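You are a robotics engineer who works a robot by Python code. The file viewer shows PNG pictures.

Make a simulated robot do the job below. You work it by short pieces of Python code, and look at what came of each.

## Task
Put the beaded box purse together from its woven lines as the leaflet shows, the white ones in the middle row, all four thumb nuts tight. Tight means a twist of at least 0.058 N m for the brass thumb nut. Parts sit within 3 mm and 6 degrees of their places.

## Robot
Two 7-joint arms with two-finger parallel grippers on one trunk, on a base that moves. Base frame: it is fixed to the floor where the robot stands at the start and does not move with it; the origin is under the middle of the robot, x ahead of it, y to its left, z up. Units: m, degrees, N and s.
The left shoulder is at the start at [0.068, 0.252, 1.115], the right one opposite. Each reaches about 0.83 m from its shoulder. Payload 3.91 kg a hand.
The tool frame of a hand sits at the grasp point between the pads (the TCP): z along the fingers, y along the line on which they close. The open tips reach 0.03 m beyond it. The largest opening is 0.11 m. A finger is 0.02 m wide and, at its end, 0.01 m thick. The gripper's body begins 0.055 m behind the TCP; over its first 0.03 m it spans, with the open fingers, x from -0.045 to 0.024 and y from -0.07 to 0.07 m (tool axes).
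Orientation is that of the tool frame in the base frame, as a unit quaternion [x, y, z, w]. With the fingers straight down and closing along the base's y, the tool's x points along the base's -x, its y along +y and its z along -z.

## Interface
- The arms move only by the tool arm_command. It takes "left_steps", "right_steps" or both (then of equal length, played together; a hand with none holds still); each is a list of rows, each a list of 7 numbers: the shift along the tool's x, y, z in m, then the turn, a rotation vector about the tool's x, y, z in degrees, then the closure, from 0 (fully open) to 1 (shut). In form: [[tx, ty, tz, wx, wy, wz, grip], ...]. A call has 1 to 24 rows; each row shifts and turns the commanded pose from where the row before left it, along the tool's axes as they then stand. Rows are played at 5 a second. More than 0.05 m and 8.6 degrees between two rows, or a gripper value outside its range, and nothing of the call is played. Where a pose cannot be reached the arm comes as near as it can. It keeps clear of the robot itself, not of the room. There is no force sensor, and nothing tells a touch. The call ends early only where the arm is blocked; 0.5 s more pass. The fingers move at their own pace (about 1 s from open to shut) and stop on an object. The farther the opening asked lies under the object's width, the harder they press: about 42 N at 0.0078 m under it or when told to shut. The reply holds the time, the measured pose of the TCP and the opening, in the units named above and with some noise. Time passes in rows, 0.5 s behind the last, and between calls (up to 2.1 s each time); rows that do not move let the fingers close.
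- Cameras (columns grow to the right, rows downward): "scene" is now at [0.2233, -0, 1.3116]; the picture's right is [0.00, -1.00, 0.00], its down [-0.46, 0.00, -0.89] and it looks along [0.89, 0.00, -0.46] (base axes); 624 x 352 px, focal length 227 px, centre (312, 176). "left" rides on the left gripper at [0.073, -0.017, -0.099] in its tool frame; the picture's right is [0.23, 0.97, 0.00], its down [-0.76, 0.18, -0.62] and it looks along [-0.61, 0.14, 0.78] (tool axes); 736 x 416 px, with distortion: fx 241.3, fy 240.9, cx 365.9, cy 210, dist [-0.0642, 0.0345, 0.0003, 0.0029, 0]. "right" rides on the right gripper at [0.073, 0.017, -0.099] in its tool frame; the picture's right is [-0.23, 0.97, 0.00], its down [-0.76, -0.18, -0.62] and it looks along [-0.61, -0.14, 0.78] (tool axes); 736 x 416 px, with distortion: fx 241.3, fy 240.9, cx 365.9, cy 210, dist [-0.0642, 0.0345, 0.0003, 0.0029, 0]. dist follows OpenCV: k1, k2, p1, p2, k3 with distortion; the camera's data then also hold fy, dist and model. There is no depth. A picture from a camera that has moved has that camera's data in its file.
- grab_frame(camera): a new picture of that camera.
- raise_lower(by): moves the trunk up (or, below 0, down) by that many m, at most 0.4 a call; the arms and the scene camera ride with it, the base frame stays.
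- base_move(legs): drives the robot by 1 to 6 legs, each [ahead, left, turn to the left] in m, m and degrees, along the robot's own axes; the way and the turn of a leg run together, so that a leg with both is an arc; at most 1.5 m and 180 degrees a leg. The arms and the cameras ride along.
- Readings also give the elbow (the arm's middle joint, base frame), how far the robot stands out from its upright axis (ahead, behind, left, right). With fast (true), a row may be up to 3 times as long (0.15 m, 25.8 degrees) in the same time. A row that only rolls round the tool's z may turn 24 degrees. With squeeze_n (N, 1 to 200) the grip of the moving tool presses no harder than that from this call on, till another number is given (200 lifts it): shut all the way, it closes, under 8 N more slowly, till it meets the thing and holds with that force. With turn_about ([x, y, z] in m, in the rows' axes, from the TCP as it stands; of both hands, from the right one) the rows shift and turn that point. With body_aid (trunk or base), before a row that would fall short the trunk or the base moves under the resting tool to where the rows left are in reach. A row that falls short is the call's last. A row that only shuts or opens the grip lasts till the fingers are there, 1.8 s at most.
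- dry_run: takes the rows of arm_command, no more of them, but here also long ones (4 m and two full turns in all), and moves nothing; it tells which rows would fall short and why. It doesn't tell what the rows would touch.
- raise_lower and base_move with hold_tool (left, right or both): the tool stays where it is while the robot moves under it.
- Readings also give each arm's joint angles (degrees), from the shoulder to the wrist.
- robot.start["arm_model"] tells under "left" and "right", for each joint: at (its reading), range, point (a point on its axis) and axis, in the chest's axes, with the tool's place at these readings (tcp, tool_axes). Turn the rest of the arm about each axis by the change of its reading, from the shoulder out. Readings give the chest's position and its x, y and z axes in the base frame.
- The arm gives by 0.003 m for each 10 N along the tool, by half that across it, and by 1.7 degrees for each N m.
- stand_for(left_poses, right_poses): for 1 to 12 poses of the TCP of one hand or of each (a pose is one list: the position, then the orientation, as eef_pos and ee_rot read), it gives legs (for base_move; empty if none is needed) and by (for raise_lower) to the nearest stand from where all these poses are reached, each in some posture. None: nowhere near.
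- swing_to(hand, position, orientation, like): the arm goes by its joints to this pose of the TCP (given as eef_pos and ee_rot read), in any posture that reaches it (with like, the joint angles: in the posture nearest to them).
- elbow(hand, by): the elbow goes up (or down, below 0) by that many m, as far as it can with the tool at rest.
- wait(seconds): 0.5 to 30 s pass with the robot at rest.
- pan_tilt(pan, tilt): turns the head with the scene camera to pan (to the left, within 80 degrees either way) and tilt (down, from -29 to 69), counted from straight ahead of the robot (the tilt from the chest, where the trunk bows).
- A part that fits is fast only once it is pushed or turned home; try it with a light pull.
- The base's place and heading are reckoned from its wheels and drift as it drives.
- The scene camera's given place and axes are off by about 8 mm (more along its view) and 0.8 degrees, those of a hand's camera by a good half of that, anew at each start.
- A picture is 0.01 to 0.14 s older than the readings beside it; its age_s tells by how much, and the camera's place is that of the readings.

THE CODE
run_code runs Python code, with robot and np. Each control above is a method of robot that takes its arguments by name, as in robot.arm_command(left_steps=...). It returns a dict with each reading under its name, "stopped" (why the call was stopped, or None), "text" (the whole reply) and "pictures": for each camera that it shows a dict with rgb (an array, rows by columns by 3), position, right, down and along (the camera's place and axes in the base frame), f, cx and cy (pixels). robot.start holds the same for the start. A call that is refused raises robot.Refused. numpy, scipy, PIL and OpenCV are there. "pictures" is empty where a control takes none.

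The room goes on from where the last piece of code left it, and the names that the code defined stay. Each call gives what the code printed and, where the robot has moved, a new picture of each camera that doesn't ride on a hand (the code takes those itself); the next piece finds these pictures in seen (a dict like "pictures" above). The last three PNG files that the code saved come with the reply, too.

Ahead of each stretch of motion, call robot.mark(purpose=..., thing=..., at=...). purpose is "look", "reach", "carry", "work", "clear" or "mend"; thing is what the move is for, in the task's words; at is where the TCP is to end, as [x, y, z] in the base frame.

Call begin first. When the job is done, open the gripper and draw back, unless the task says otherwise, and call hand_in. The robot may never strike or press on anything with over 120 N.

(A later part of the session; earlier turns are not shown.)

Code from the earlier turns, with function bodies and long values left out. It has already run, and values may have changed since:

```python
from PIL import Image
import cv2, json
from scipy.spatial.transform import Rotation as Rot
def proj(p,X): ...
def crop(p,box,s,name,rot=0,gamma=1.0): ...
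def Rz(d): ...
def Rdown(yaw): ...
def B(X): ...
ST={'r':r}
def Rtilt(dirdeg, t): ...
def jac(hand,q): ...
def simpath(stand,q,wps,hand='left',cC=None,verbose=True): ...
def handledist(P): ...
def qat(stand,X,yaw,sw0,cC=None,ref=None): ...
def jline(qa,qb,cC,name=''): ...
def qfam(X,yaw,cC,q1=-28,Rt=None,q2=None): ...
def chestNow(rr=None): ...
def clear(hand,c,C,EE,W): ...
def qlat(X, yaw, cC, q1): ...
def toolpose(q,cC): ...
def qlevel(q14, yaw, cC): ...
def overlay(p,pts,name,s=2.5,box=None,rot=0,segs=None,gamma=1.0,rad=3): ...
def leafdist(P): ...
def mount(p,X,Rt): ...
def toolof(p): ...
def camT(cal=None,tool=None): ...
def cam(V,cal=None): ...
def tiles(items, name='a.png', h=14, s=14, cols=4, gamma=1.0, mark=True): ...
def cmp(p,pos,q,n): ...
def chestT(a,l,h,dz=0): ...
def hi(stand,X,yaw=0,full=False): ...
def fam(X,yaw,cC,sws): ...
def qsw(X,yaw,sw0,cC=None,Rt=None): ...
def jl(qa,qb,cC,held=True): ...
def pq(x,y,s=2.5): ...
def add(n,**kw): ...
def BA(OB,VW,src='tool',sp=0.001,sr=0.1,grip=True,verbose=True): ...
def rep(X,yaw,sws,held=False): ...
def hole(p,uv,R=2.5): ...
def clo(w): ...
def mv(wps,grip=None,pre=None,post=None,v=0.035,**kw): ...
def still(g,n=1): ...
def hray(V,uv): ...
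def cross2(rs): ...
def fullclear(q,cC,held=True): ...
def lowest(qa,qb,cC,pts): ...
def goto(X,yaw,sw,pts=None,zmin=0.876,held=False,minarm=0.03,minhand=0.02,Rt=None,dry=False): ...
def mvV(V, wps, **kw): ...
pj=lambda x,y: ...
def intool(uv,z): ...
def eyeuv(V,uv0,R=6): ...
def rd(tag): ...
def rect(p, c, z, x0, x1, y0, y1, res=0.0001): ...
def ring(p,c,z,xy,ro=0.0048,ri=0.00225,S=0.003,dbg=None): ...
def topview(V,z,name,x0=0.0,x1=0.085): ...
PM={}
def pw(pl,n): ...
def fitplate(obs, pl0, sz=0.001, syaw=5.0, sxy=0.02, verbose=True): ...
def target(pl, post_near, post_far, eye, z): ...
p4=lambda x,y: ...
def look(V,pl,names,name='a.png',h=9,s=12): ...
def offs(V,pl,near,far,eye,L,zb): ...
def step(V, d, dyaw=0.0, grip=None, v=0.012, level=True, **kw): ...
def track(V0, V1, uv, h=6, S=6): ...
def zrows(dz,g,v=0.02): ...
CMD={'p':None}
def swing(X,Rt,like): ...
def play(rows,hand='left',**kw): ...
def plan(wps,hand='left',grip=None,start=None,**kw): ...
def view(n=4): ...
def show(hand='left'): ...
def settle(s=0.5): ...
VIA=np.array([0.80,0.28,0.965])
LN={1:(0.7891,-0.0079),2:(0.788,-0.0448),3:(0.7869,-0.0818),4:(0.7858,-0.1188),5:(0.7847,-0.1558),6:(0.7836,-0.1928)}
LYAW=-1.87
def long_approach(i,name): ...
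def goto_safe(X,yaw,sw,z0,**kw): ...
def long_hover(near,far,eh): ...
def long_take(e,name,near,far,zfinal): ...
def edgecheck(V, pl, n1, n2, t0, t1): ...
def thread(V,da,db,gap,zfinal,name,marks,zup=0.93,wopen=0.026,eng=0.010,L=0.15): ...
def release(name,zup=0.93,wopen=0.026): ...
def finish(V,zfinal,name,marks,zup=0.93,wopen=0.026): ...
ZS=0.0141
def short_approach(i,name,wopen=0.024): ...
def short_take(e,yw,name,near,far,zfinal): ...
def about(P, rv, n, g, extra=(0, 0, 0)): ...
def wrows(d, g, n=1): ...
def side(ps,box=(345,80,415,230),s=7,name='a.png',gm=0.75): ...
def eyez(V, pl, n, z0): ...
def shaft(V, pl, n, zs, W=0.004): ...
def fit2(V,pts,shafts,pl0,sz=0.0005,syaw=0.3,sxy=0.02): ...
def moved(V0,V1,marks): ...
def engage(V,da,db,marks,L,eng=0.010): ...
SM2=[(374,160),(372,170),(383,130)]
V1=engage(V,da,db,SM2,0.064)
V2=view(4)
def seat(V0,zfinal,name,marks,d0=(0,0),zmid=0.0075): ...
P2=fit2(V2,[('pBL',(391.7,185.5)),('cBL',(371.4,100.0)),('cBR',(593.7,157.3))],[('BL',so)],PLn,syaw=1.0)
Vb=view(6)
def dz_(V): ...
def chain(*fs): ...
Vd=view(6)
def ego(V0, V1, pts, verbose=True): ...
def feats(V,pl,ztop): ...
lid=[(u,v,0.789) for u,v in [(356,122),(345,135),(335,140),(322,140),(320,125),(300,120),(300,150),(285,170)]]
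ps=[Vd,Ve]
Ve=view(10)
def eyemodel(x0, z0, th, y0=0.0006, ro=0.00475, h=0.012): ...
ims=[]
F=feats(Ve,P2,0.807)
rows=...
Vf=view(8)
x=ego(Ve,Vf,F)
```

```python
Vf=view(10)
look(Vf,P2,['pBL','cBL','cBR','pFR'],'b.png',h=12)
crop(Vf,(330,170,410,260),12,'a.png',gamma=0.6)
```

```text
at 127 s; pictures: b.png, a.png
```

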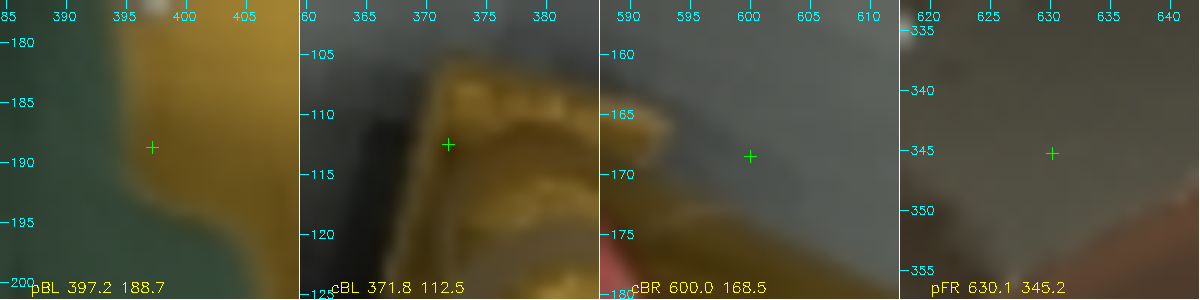

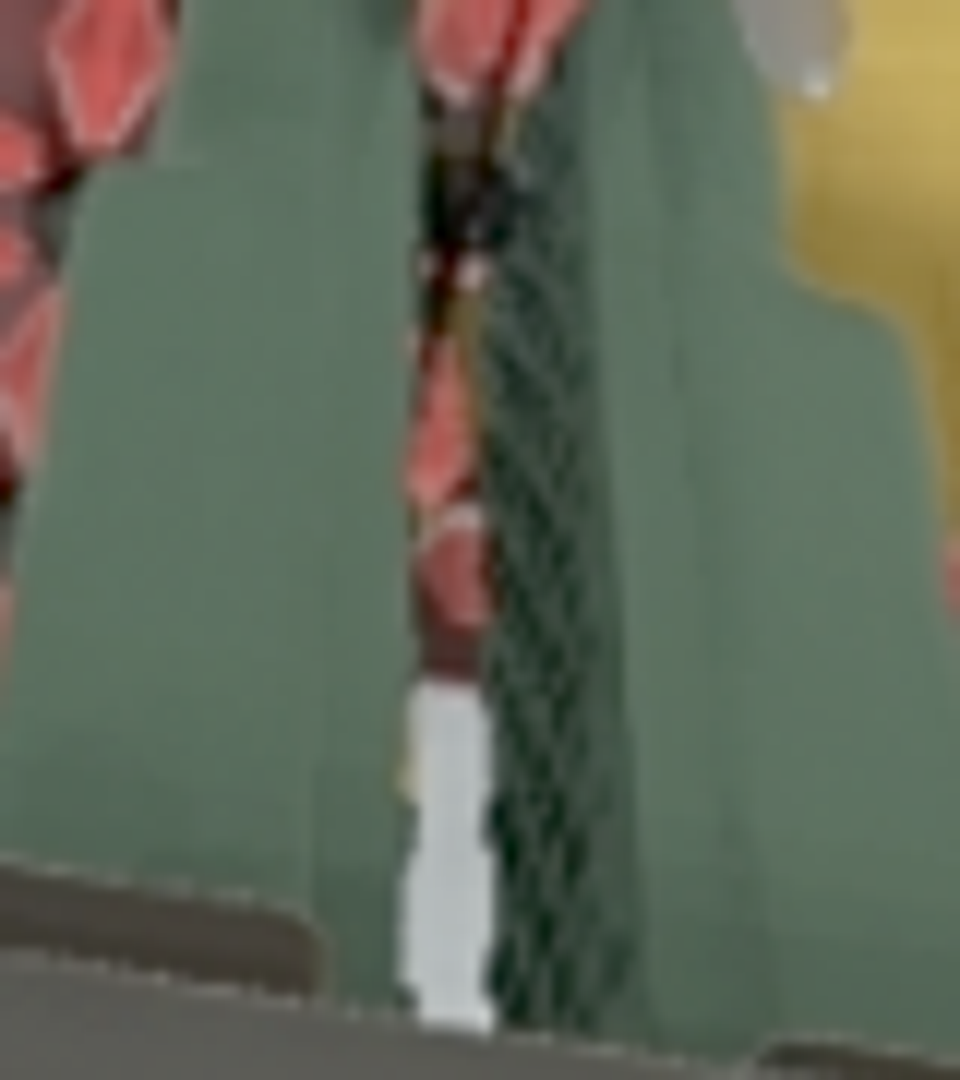

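```python
Pz=P2.copy();Pz[2]-=0.004
P3=fit2(Vf,[('pBL',(397.3,176.8)),('cBL',(371.2,105.7)),('cBR',(593.5,165.8)),('pFR',(617.8,334.8))],[],Pz,sz=0.003,syaw=1.0)
so=shaft(Vf,P3,'BL',[0.830,0.84,0.85])
P3=fit2(Vf,[('pBL',(397.3,176.8)),('cBL',(371.2,105.7)),('cBR',(593.5,165.8)),('pFR',(617.8,334.8))],[('BL',so)],P3,sz=0.003,syaw=1.0)
X,Rt=Vf['tool'];c=cam(Vf)
for n in ['BL','FL']:
    for h in [0.012,0.024,0.036]:
        Q=pw(P3,np.r_[PM['f'+n][:2],h]);print(n,h,(Rt.T@(Q-X)*1000).round(2),proj(c,Q)[0])
print(edgecheck(Vf,P3,'cBL','cBR',0.1,0.9),edgecheck(Vf,P3,'cBL','cFL',0.15,0.55))
segs=[]
t=np.linspace(0,2*np.pi,40)
for n in ['BL','FL']:
    for h in [0.024,0.036]: segs.append(proj(c,np.array([pw(P3,[PM['f'+n][0]+0.00475*np.cos(a),PM['f'+n][1]+0.00475*np.sin(a),h]) for a in t])))
for sx in (-1,1): segs.append(proj(c,np.array([pw(P3,[sx*0.032,y,z]) for y,z in [(0.04,0.024),(0.069,0.024),(0.069,0.012)]])))
overlay(Vf,[],'a.png',box=(335,100,425,250),s=8,segs=segs,gamma=0.7)
```

```text
plate [ 0.62    0.3542  0.7789 -2.5961] sd [0.25 0.29 0.54 0.2 ] {'pBL': [-0.4, -0.5], 'cBL': [1.2, 1.7], 'cBR': [0.3, 0.4], 'pFR': [0.9, 0.9]}
shaft BL [np.float64(-0.13), np.float64(-0.14), np.float64(-0.13)]
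plate [ 0.62    0.3542  0.7789 -2.6478] sd [0.25 0.27 0.54 0.2 ] {'pBL': [-0.1, -0.6], 'cBL': [1.4, 1.6], 'cBR': [0.3, 0.6], 'pFR': [0.8, 1.0]}
BL 0.012 [31.08  1.42 38.62] [381.1181 125.0013]
BL 0.024 [32.27  1.42 26.68] [382.7523 130.182 ]
BL 0.036 [33.46  1.42 14.74] [384.67   136.2666]
FL 0.012 [-32.6    0.43  32.27] [356.7891 214.7867]
FL 0.024 [-31.41   0.43  20.33] [356.5703 224.6676]
FL 0.036 [-30.21   0.42   8.39] [356.3277 235.8612]
[0.99 0.49 0.49 0.46 0.64] [-1.05 -0.9  -0.94 -0.87  2.61]
at 127 s; pictures: a.png
```

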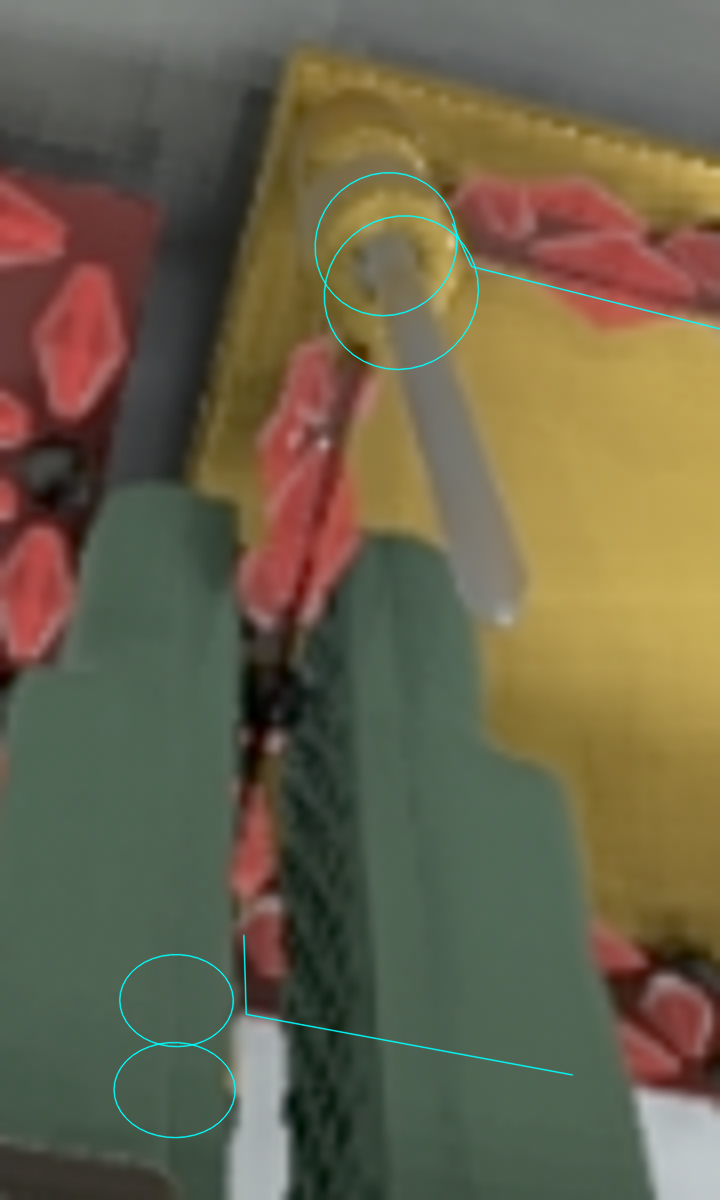

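```python
F=feats(Vf,P3+[0,0,0.0,0],0.803)
rows=chain(lambda:wrows([0,0,0.005],1.0,2),lambda:about([-0.0308,0.0005,0.0143],[0,2.9,0.85],2,1.0,extra=(0,0.0009,0)),lambda:wrows([0,0,-0.0045],1.0,2))
play(rows);show();Vg2=view(8);print(dz_(Vg2));moved(Vf,Vg2,SM2);x=ego(Vf,Vg2,F);ego(Vf,Vg2,[(u,v+7,z) for u,v,z in lid])
print(ring(Vg2,camT(),ZS,(0.035,0.0003))*1000)
side([Vf,Vg2],box=(345,90,415,245))
```

```text
t 128.2 cmd [0.6198 0.4306 0.8282] 177.39 | read-cmd mm [ 1.3  0.1 -0.4] deg [-0.06 -0.05 -0.25] w 0.0061 q [29, 118, -127, 105, 74, 41, -127] clear 0.093 0.075
0.9
marks moved [[0.0, -0.12], [0.0, -0.12], [0.88, -0.62]]
hand - cmd change: mm [-0.34  0.32 -3.7 ] deg [-0.04 -0.2  -0.06] n 15 rms px 0.22
hand - cmd change: mm [ 0.27  0.24 -3.72] deg [ 0.02 -0.02 -0.11] n 8 rms px 0.21
[35.3541  0.1979  4.3606  2.4719]
at 128 s; pictures: scene, a.png
```

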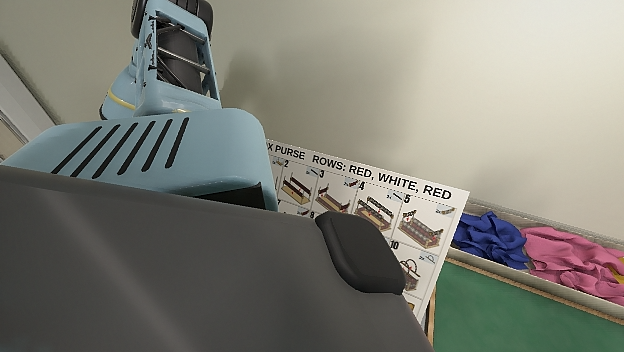

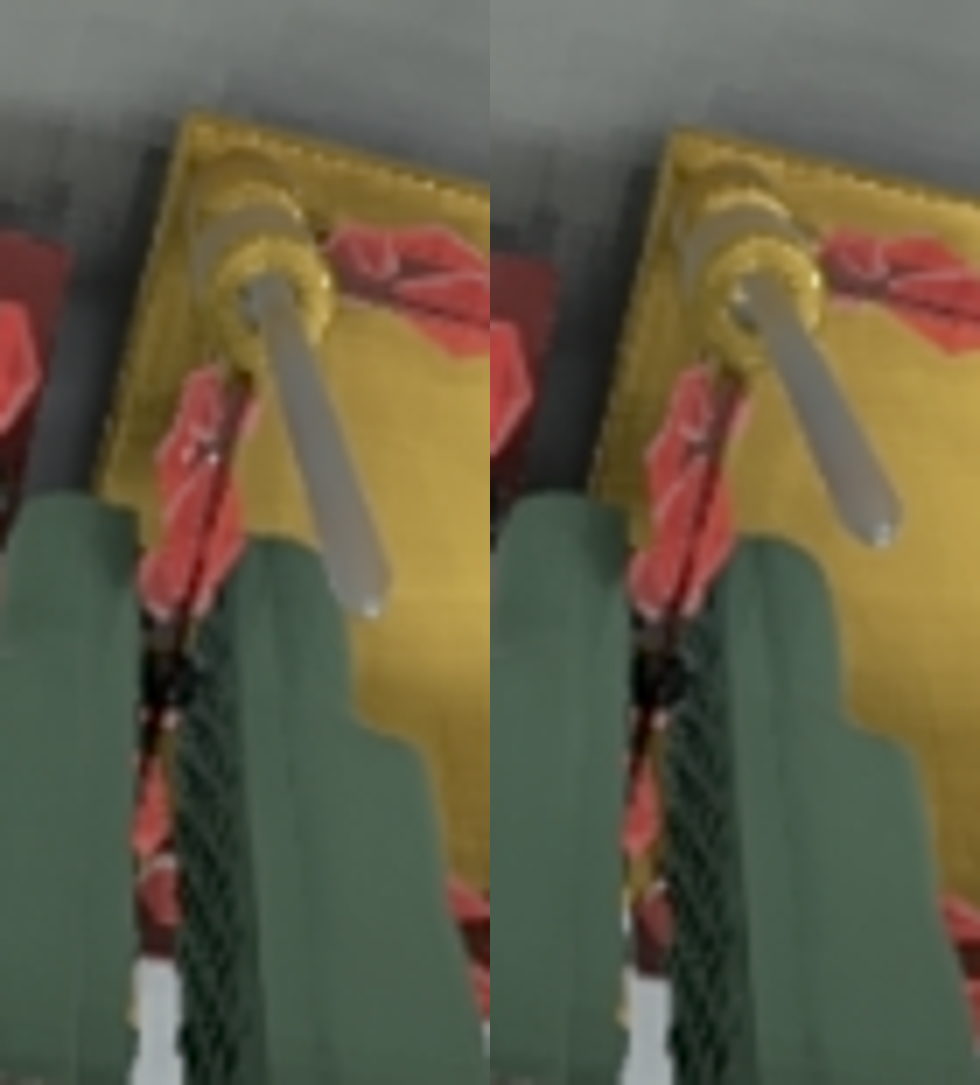

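```python
F=feats(Vg2,P3+[0.0006,0,0.004,0],0.807)
play(wrows([0,0,-0.0075],1.0,3));show();Vh2=view(8);print(dz_(Vh2));moved(Vg2,Vh2,SM2);x=ego(Vg2,Vh2,F)
side([Vg2,Vh2],box=(345,90,415,245))
```

```text
t 129.0 cmd [0.6198 0.4306 0.8207] 177.39 | read-cmd mm [1.4 0.1 3.5] deg [ 0.11 -0.37 -0.16] w 0.0061 q [29, 118, -127, 105, 75, 41, -128] clear 0.093 0.075
5.4
marks moved [[0.0, 0.12], [0.0, 0.0], [0.62, 0.0]]
hand - cmd change: mm [-0.03 -0.13  3.64] deg [ 0.22 -0.26 -0.01] n 15 rms px 0.09
at 129 s; pictures: scene, a.png
```

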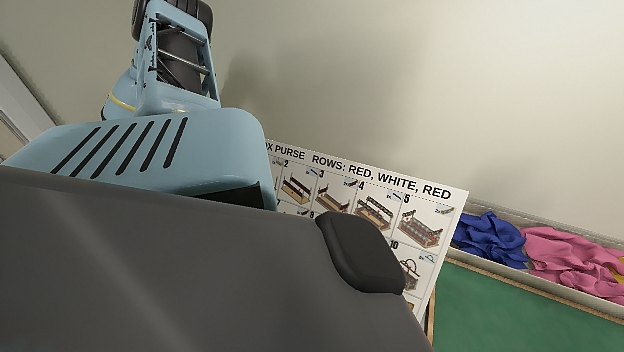

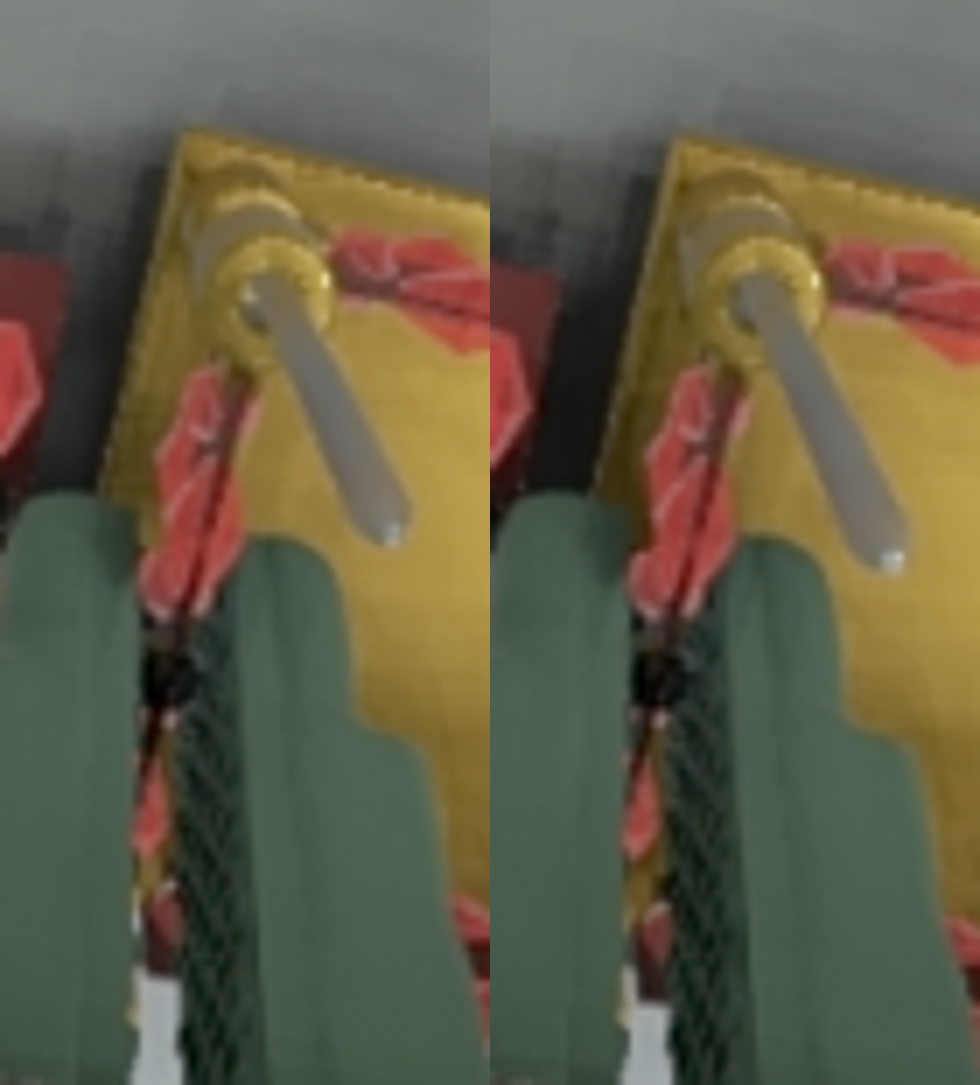

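```python
g=clo(0.018)
play(wrows([0,0,0.0048],1.0,1)+still(g),squeeze_n=200);show();Vi=view(8);print(dz_(Vi))
side([Vh2,Vi],box=(335,90,425,255),s=6)
```

```text
t 129.7 cmd [0.6198 0.4306 0.8255] 177.39 | read-cmd mm [ 1.4  0.3 -1.2] deg [-0.1   0.06 -0.14] w 0.0181 q [29, 118, -127, 105, 74, 41, -127] clear 0.092 0.075
0.4
at 130 s; pictures: scene, a.png
```

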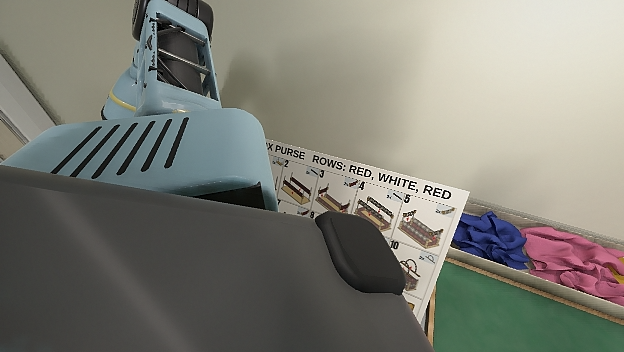

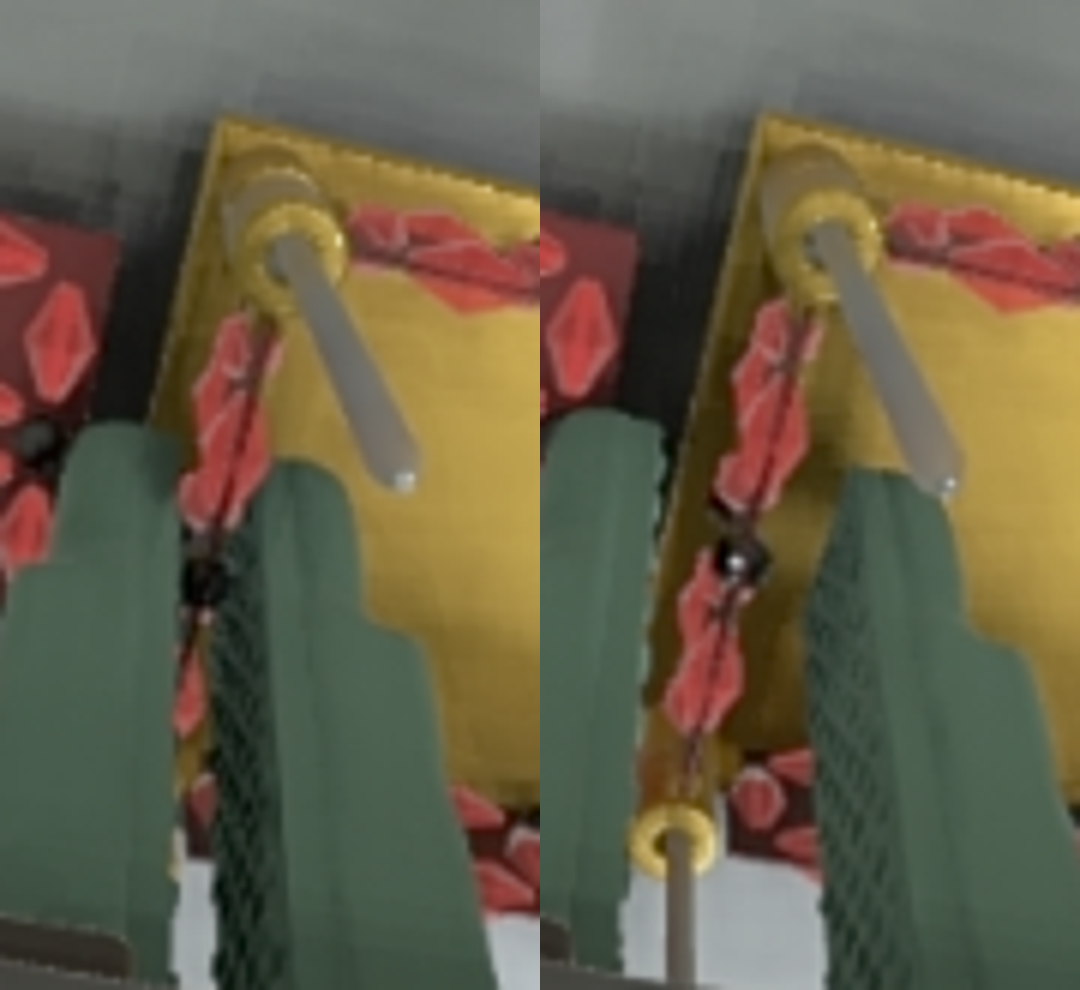

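```python
X=np.array([0.622,0.4306,0.915])
robot.mark(purpose="clear",thing="second short red line",at=list(B(X)))
g=clo(0.024)
rows=plan([(CMD['p'][0]+[0,0,0.04],CMD['p'][1]),(X,Rdown(172))],grip=g,v=0.034)
play(rows);show()
Vg=view(8)
overlay(Vg,[proj(cam(Vg),pw(P3+[0.0006,0,0.0049,0],n))[0] for n in PM if n[0] in 'pc'],'b.png',box=(250,30,640,290),s=4)
look(Vg,P3+[0.0006,0,0.0049,0],['pBL','pFL','pBR','pFR','cBL','cBR'],'a.png')
```

```text
t 130.9 cmd [0.622  0.4306 0.915 ] 172.00 | read-cmd mm [0.8 0.1 1.2] deg [-0.13  0.09 -0.06] w 0.0241 q [13, 127, -121, 105, 55, 49, -114] clear 0.095 0.076
at 131 s; pictures: scene, b.png, a.png
```

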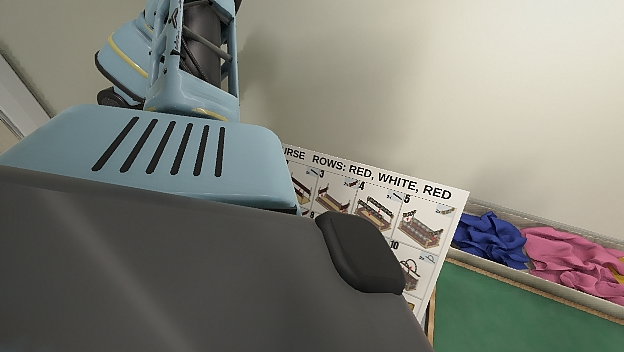

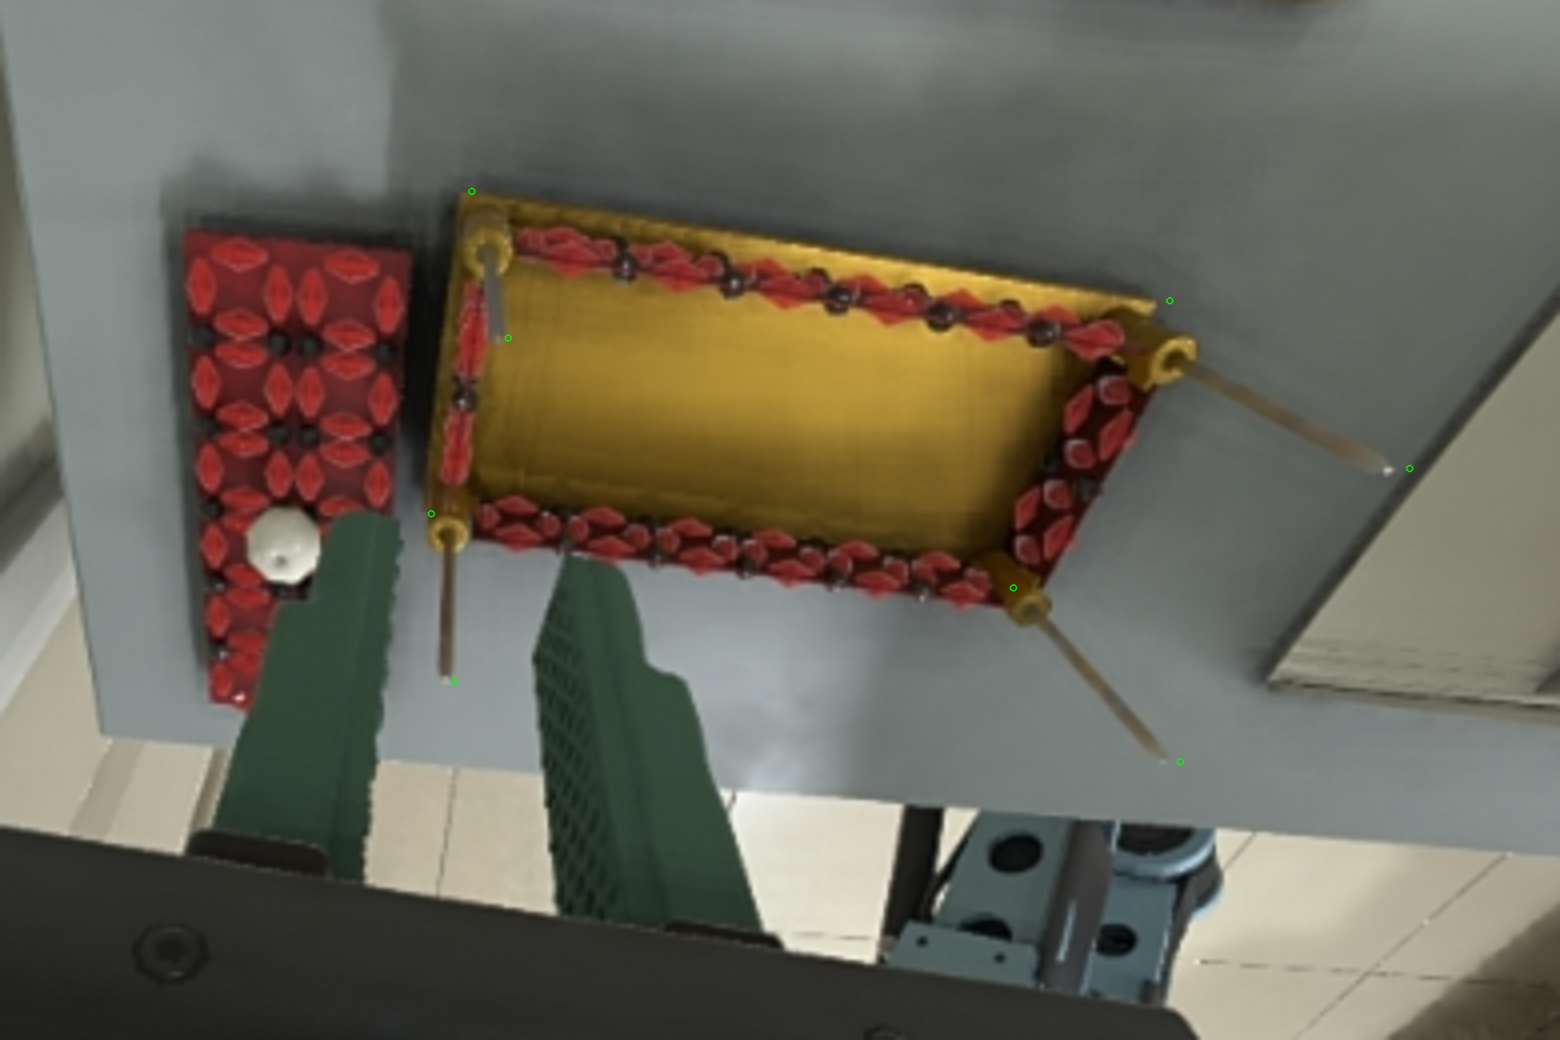

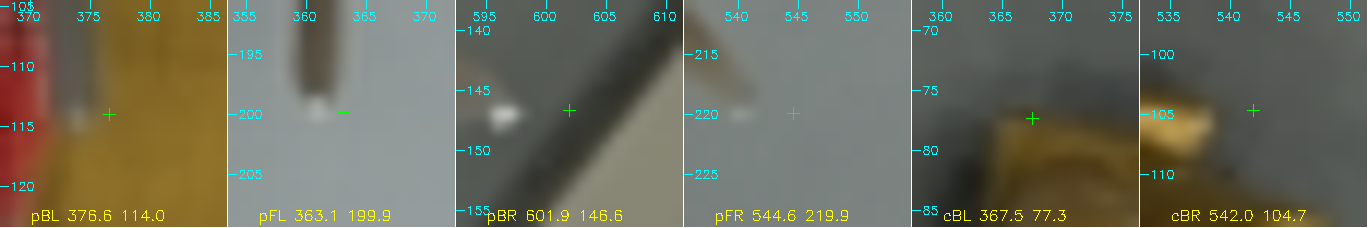

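```python
PL=fit2(Vg,[('pBL',(374.0,114.4)),('pFL',(361.0,199.4)),('pBR',(596.5,147.0)),('pFR',(540.2,220.0)),('cBL',(364.7,77.4)),('cBR',(538.6,104.7))],[],P3+[0,0,0.0049,0],sz=0.002,syaw=2)
for n in ['BR','FR','FL','BL']: print(n,eyez(Vg,PL,n,0.8072),((ring(Vg,cam(Vg),PL[2]+0.024,pw(PL,'p'+n)[:2])[:2]-pw(PL,'p'+n)[:2])*1000).round(2))
# side view of the right short line, on its own plane
def onplane(V,O,e1,e2,r1,r2,res=0.00008):
    s=np.arange(r1[0],r1[1],res);t=np.arange(r2[0],r2[1],res);P=O+s[None,:,None]*e1+t[:,None,None]*e2
    uv=proj(cam(V),P.reshape(-1,3)).astype(np.float32).reshape(len(t),len(s),2);return cv2.remap(V['rgb'],uv[...,0],uv[...,1],cv2.INTER_CUBIC)
ims=[]
for V_,pl_ in [(V2,P2),(Vg,PL)]:
    im=onplane(V_,pw(pl_,[0,-0.075,0]),Rz(pl_[3])@[1,0,0],np.array([0,0,-1.]),(-0.045,0.045),(-0.032,0.004),res=0.00006)
    im=(255*(im/255.)**0.65).astype(np.uint8).copy()
    for x in (-32,32,-26,26): cv2.line(im,(int((x+45)/0.06),0),(int((x+45)/0.06),600),(0,255,0),1)
    for z in (0,12,24): cv2.line(im,(0,int((32-z)/0.06)),(1500,int((32-z)/0.06)),(0,255,255),1)
    ims.append(im)
Image.fromarray(np.vstack(ims)).save('a.png')
```

```text
plate [ 0.6197  0.3559  0.7823 -2.7607] sd [0.26 0.23 0.5  0.17] {'pBL': [-0.3, -0.1], 'pFL': [-0.2, -0.1], 'pBR': [0.1, 0.0], 'pFR': [0.7, -0.4], 'cBL': [0.8, 0.4], 'cBR': [0.2, 0.6]}
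BR (np.float64(0.8057), array([-0.35,  0.11]), array([4.74, 2.19])) [-0.2   0.61]
FR (np.float64(0.8051), array([-0.31,  0.23]), array([4.24, 1.88])) [0.4  1.18]
FL (np.float64(0.8063), array([-0.03,  0.63]), array([4.84, 2.02])) [-0.01  0.65]
BL (np.float64(0.8071), array([-0.07,  0.37]), array([4.75, 2.31])) [-0.24  0.34]
at 131 s; pictures: a.png
```

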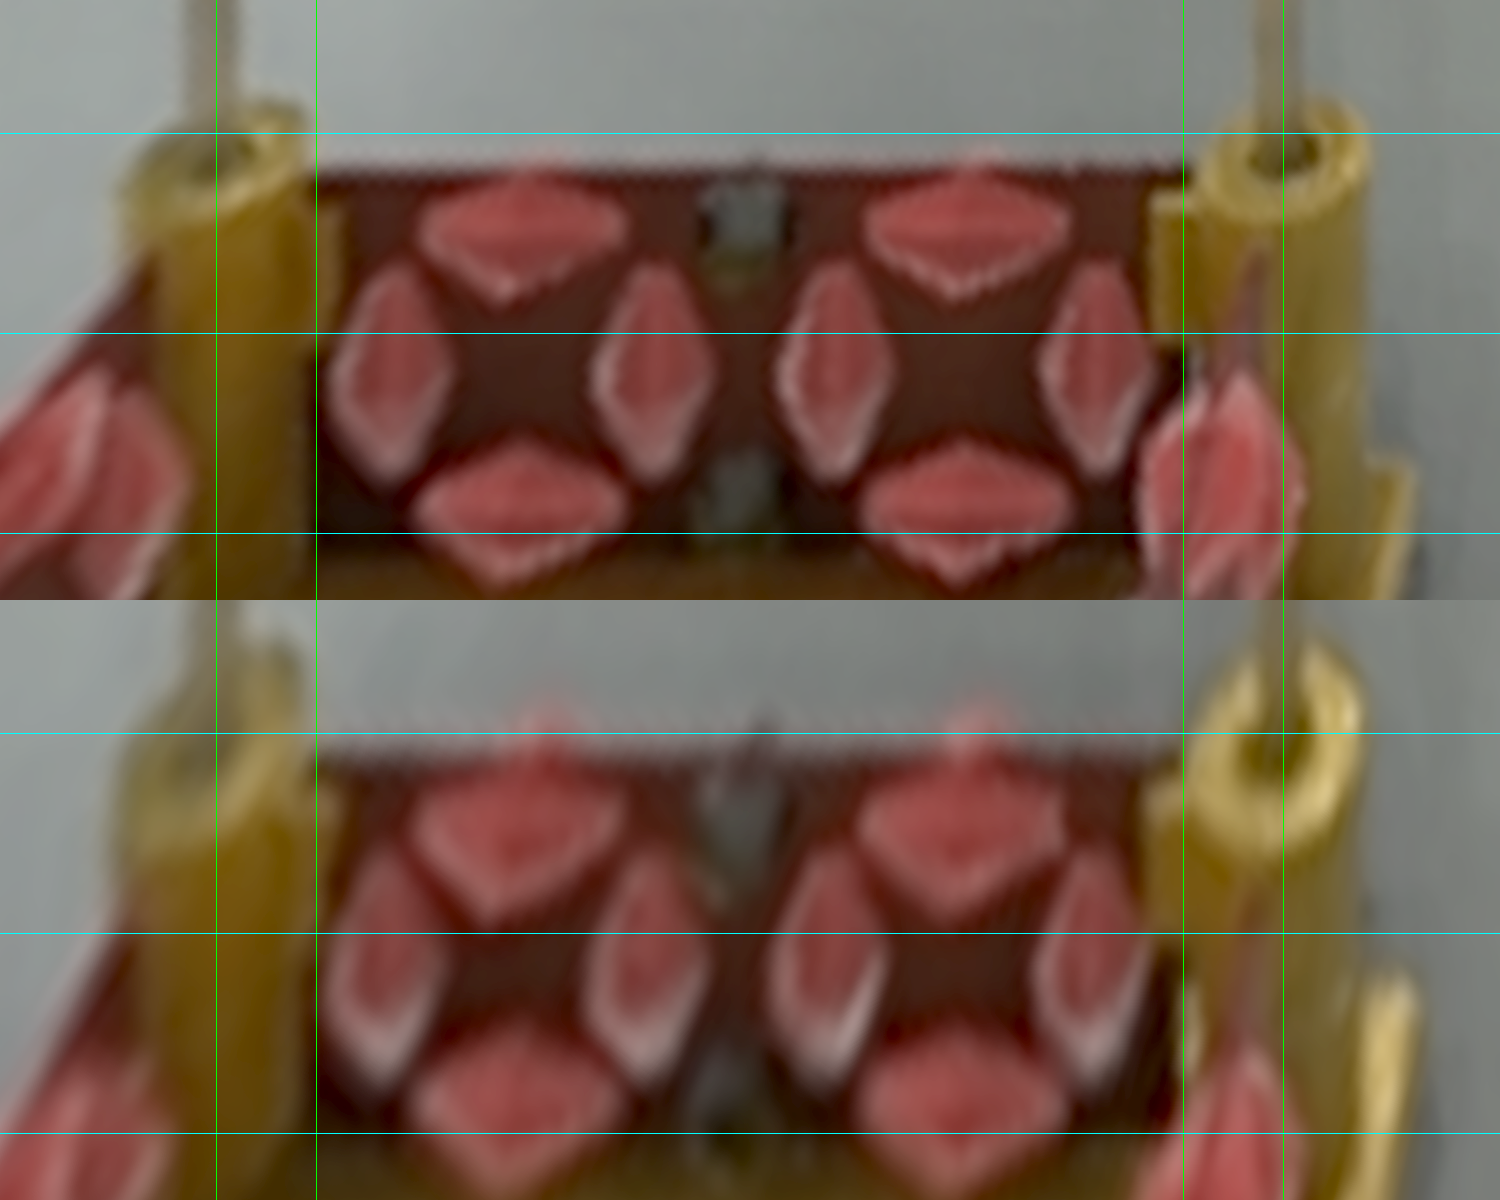

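```python
PL[2]=0.7835
print(LN)
V,e=long_approach(2,"first long white line")
```

```text
{1: (0.7891, -0.0079), 2: (0.788, -0.0448), 3: (0.7869, -0.0818), 4: (0.7858, -0.1188), 5: (0.7847, -0.1558), 6: (0.7836, -0.1928)}
swing [29, 143, -82, 103, -8, 41, -136] [ 0.095  0.067  0.907  9.13  63.022] lowest 0.874 ('UNSAFE', [[0.62, 0.43, 0.92], [0.66, 0.38, 0.91], [0.71, 0.34, 0.91], [0.75, 0.31, 0.93], [0.8, 0.28, 0.97]])
Traceback (most recent call last):
  File "code119", line 4, in <module>
    V,e=long_approach(2,"first long white line")
        ~~~~~~~~~~~~~^^^^^^^^^^^^^^^^^^^^^^^^^^^
  File "code78", line 35, in long_approach
    goto(VIA,70,85)
    ~~~~^^^^^^^^^^^
  File "code61", line 15, in goto
    if not ok: raise RuntimeError('unsafe swing')
               ^^^^^^^^^^^^^^^^^^^^^^^^^^^^^^^^^^
RuntimeError: unsafe swing
at 131 s; pictures: none, as the robot has not moved
```

```python
def long_approach(i,name):
    n=np.array(LN[i]+(0,));c=n+Rz(LYAW)@[0.0725,0,0]
    robot.mark(purpose="reach",thing=name,at=list(B(c+[0,0,0.8238])))
    goto_safe(VIA,70,85,0.965,zmin=0.877)
    wps=[([0.835,0.10,0.935],Rdown(25))]+([([0.845,c[1]+0.04,0.905],Rdown(LYAW+5))] if i>2 else [])+[(c+[0,0,0.868],Rdown(LYAW))]
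    rows=plan(wps,grip=clo(0.026),v=0.038)+still(clo(0.026),2)
    d=robot.dry_run(left_steps=rows)
    if 'every row is in reach' not in d: print(d['text']);raise RuntimeError('reach')
    play(rows,squeeze_n=200);show()
    V=view();dbg=[];e=ring(V,cam(V),0.797,n[:2],dbg=dbg);print('eye',e*1000,'expected',n[:2]*1000)
    simpath(None,ST['r']['left_joint angles'],[('down',c+[0,0,0.8238],LYAW)],cC=chestNow())
    overlay(V,[proj(cam(V),[e[0],e[1],0.797])[0],proj(cam(V),np.array([e[0],e[1],0.797])+Rz(LYAW)@[0.15,0,0])[0]],'a.png',box=(240,0,520,260),s=4)
    return V,e
V,e=long_approach(2,"first long white line")
```

```text
swing [41, 144, -80, 102, -26, 47, -122] [ 0.095  0.069  0.902 14.335 80.848] lowest 0.868 ('UNSAFE', [[0.62, 0.43, 0.92], [0.66, 0.37, 0.9], [0.7, 0.32, 0.91], [0.75, 0.29, 0.94], [0.8, 0.28, 0.99]])
Traceback (most recent call last):
  File "code120", line 15, in <module>
    V,e=long_approach(2,"first long white line")
        ~~~~~~~~~~~~~^^^^^^^^^^^^^^^^^^^^^^^^^^^
  File "code120", line 5, in long_approach
    goto_safe(VIA,70,85,0.965,zmin=0.877)
    ~~~~~~~~~^^^^^^^^^^^^^^^^^^^^^^^^^^^^
  File "code80", line 7, in goto_safe
    goto([X[0],X[1],z0+0.02],yaw,sw,dry=True,**kw);raise RuntimeError('no safe swing')
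                                                   ^^^^^^^^^^^^^^^^^^^^^^^^^^^^^^^^^^^
RuntimeError: no safe swing
at 131 s; pictures: none, as the robot has not moved
```

```python
for z in [0.94,0.955,0.965]:
    for sw in [85,92,100]:
        print(z,sw,end=' ');goto([0.80,0.28,z],70,sw,dry=True,zmin=0.877)
```

```text
0.94 85 swing [28, 140, -82, 103, -8, 38, -136] [ 0.095  0.062  0.899  9.148 63.664] lowest 0.866 ('UNSAFE', [[0.62, 0.43, 0.92], [0.66, 0.38, 0.9], [0.7, 0.34, 0.9], [0.75, 0.31, 0.91], [0.8, 0.28, 0.94]])
0.94 92 swing [21, 141, -82, 103, 3, 37, -145] [ 0.095  0.062  0.905  6.674 52.171] lowest 0.873 ('UNSAFE', [[0.62, 0.43, 0.92], [0.66, 0.39, 0.91], [0.7, 0.35, 0.91], [0.75, 0.32, 0.92], [0.8, 0.28, 0.94]])
0.94 100 swing [14, 142, -82, 103, 16, 38, -155] [ 0.095  0.062  0.911  4.197 41.648] lowest 0.880 OK
0.955 85 swing [28, 142, -82, 103, -8, 40, -136] [ 0.095  0.064  0.904  9.071 63.061] lowest 0.871 ('UNSAFE', [[0.62, 0.43, 0.92], [0.66, 0.38, 0.9], [0.7, 0.34, 0.91], [0.75, 0.31, 0.92], [0.8, 0.28, 0.96]])
0.955 92 swing [22, 143, -82, 103, 3, 39, -145] [ 0.095  0.065  0.909  6.66  52.077] lowest 0.877 OK
0.955 100 swing [14, 144, -83, 103, 16, 40, -155] [ 0.095  0.065  0.915  4.277 41.276] lowest 0.884 OK
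0.965 85 swing [29, 143, -82, 103, -8, 41, -136] [ 0.095  0.067  0.907  9.13  63.022] lowest 0.874 ('UNSAFE', [[0.62, 0.43, 0.92], [0.66, 0.38, 0.91], [0.71, 0.34, 0.91], [0.75, 0.31, 0.93], [0.8, 0.28, 0.97]])
0.965 92 swing [23, 144, -82, 103, 2, 41, -144] [ 0.095  0.067  0.911  6.913 53.127] lowest 0.879 OK
0.965 100 swing [23, 144, -82, 103, 2, 41, -144] [ 0.095  0.067  0.911  6.913 53.127] lowest 0.879 OK
at 131 s; pictures: none, as the robot has not moved
```

```python
def long_approach(i,name):
    n=np.array(LN[i]+(0,));c=n+Rz(LYAW)@[0.0725,0,0]
    robot.mark(purpose="reach",thing=name,at=list(B(c+[0,0,0.8238])))
    import io,contextlib
    for sw in (85,88,92):
        with contextlib.redirect_stdout(io.StringIO()): ok=goto(VIA,70,sw,dry=True,zmin=0.877)
        if ok: break
    goto(VIA,70,sw,zmin=0.877)
    wps=[([0.835,0.10,0.935],Rdown(25))]+([([0.845,c[1]+0.04,0.905],Rdown(LYAW+5))] if i>2 else [])+[(c+[0,0,0.868],Rdown(LYAW))]
    rows=plan(wps,grip=clo(0.026),v=0.038)+still(clo(0.026),2)
    d=robot.dry_run(left_steps=rows)
    if 'every row is in reach' not in d: print(d['text']);raise RuntimeError('reach')
    play(rows,squeeze_n=200);show()
    V=view();dbg=[];e=ring(V,cam(V),0.797,n[:2],dbg=dbg);print('eye',e*1000,'expected',n[:2]*1000)
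    simpath(None,ST['r']['left_joint angles'],[('down',c+[0,0,0.8238],LYAW)],cC=chestNow())
    overlay(V,[proj(cam(V),[e[0],e[1],0.797])[0],proj(cam(V),np.array([e[0],e[1],0.797])+Rz(LYAW)@[0.15,0,0])[0]],'a.png',box=(240,0,520,260),s=4)
    return V,e
V,e=long_approach(2,"first long white line")
```

```text
swing [23, 144, -82, 103, 2, 41, -144] [ 0.095  0.067  0.911  6.913 53.127] lowest 0.879 OK
t 135.9 cmd [ 0.8605 -0.0472  0.868 ] -1.87 | read-cmd mm [ 1.4 -0.8 -0.7] deg [ 0.   0.  -0.2] w 0.026 q [-3, 132, -16, 102, -48, 38, -133] clear 0.073 0.048
eye [788.0718 -46.5753   4.5499   2.2068] expected [788.  -44.8]
   down cl 0.057 lim 16 sw 64 [-12, 130, -13, 100, -50, 33, -132] [0.72 0.08 1.26]
at 136 s; pictures: scene, a.png
```

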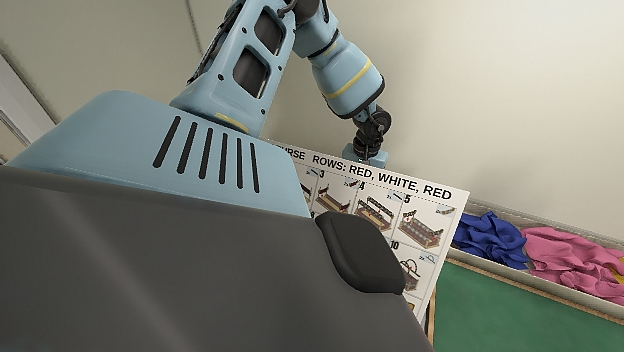

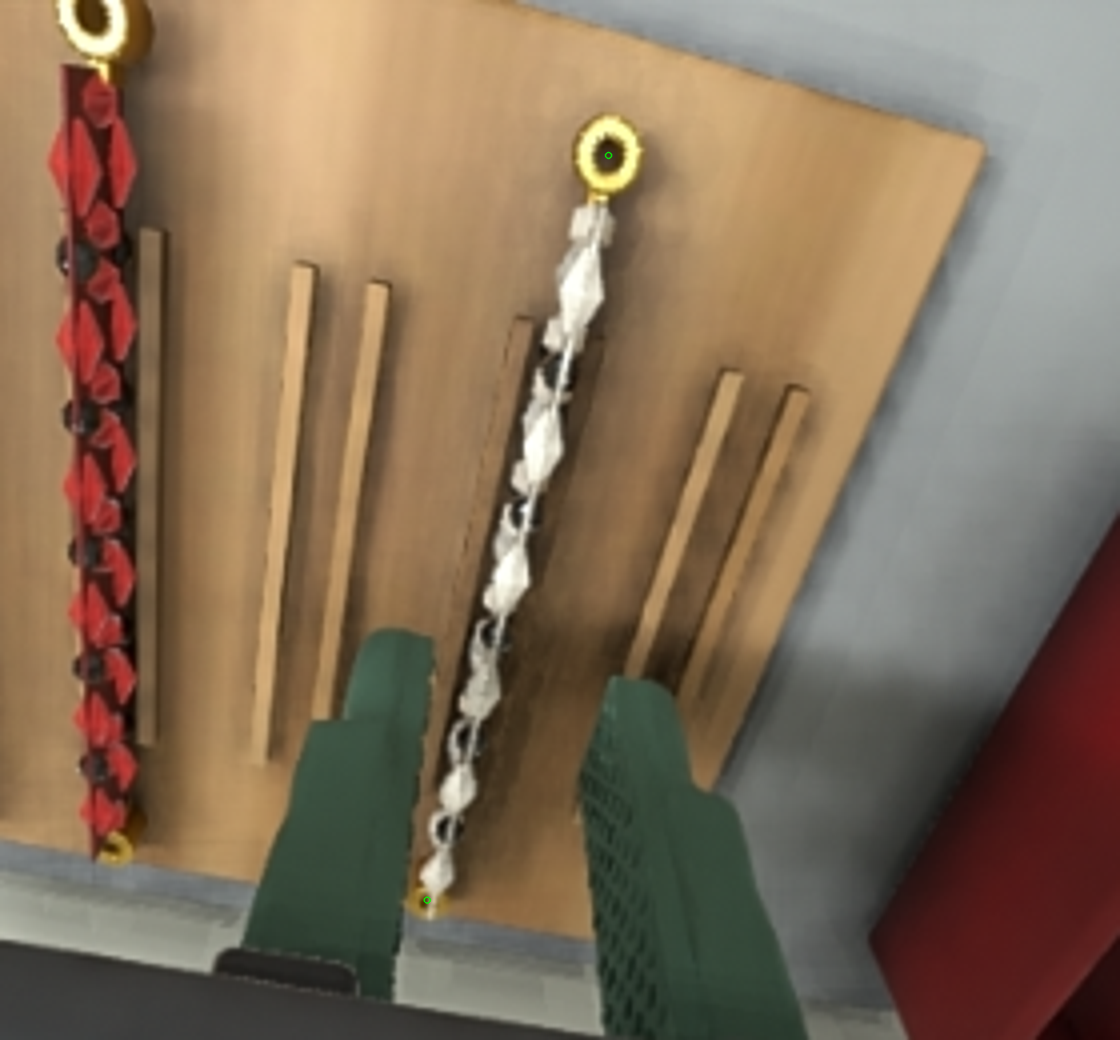

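```python
V,eh=long_take(e,"first long white line",'BL','BR',0.8465)
look(V,PL,['pBL','pFL','pFR','cBL','cFL'],'a.png')
overlay(V,[proj(cam(V),pw(PL,n))[0] for n in PM if n[0] in 'pc'],'b.png',box=(200,20,520,280),s=4)
```

```text
t 138.9 cmd [ 0.8605 -0.0494  0.8238] -1.87 | read-cmd mm [0.2 0.3 0.8] deg [0.11 0.02 0.02] w 0.0063 q [-12, 130, -13, 100, -51, 33, -131] clear 0.056 0.049
t 142.3 cmd [0.81  0.29  0.975] 68.00 | read-cmd mm [-0.4  0.2 -1. ] deg [ 0.07  0.25 -0.04] w 0.0063 q [44, 141, -80, 99, -30, 48, -122] clear 0.135 0.080
in hand [71.5178  0.6329  4.5176  2.3587]
swing [15, 141, -109, 116, 43, 39, -4] [  0.111   0.075   0.927  10.3   118.274] lowest 0.879 OK
t 146.7 cmd [0.6512 0.3578 0.9115] -92.76 | read-cmd mm [ 0.3  0.1 -1.4] deg [ 0.16  0.03 -0.08] w 0.0063 q [18, 138, -108, 116, 43, 34, -4] clear 0.121 0.110
in hand [71.3626  0.7026  4.9172  2.147 ]
at 147 s; pictures: scene, a.png, b.png
```

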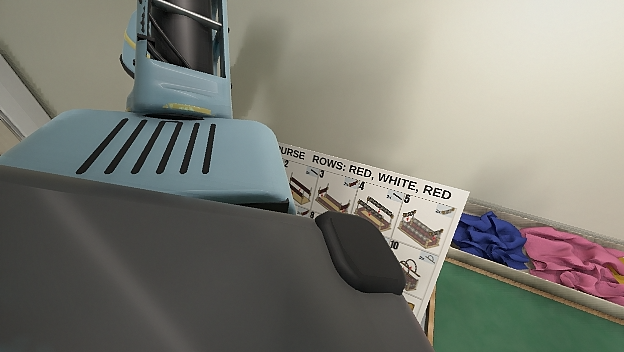

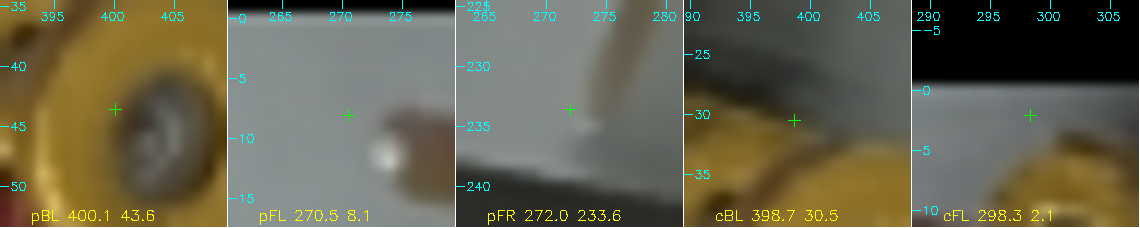

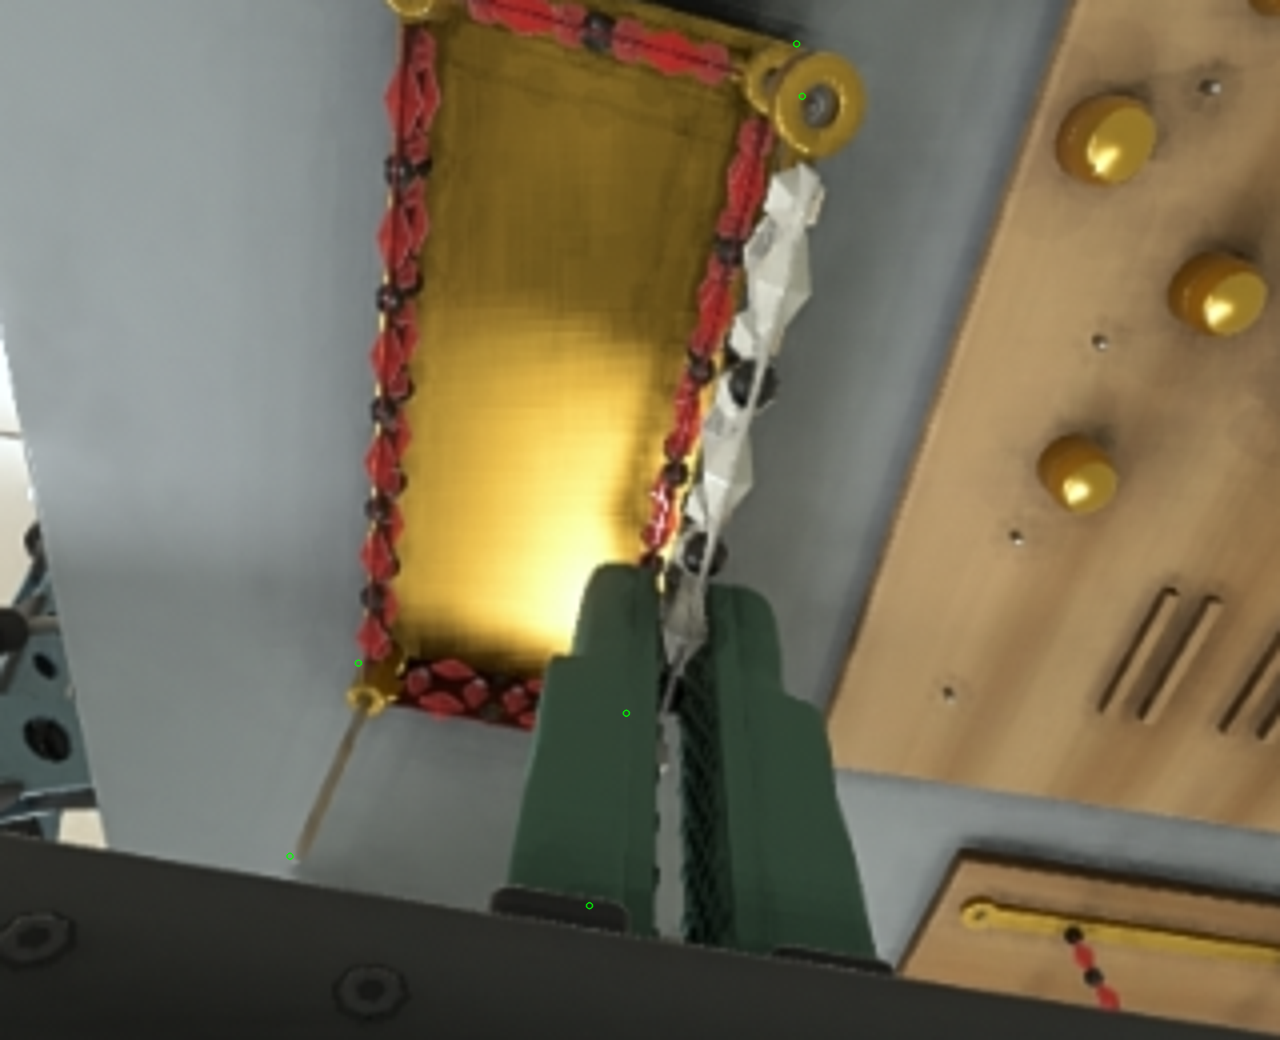

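```python
VN2=V
PLn=fit2(V,[('pBL',(404.0,46.2)),('pFL',(273.7,11.5)),('pFR',(273.3,235.0))],[],PL,sz=0.001,syaw=1.0)
da,db=offs(V,PLn,'BL','BR',eh[:2],0.15,0.039)
```

```text
plate [ 0.6214  0.3551  0.7842 -2.8941] sd [0.32 0.24 0.6  0.21] {'pBL': [-0.6, 0.3], 'pFL': [0.5, -0.6], 'pFR': [0.3, 0.0]}
post - eye (tool mm): near [-0.64  1.87  4.78] far [-0.64  1.52  4.78] tilt [0. 0.]
at 147 s; pictures: none, as the robot has not moved
```

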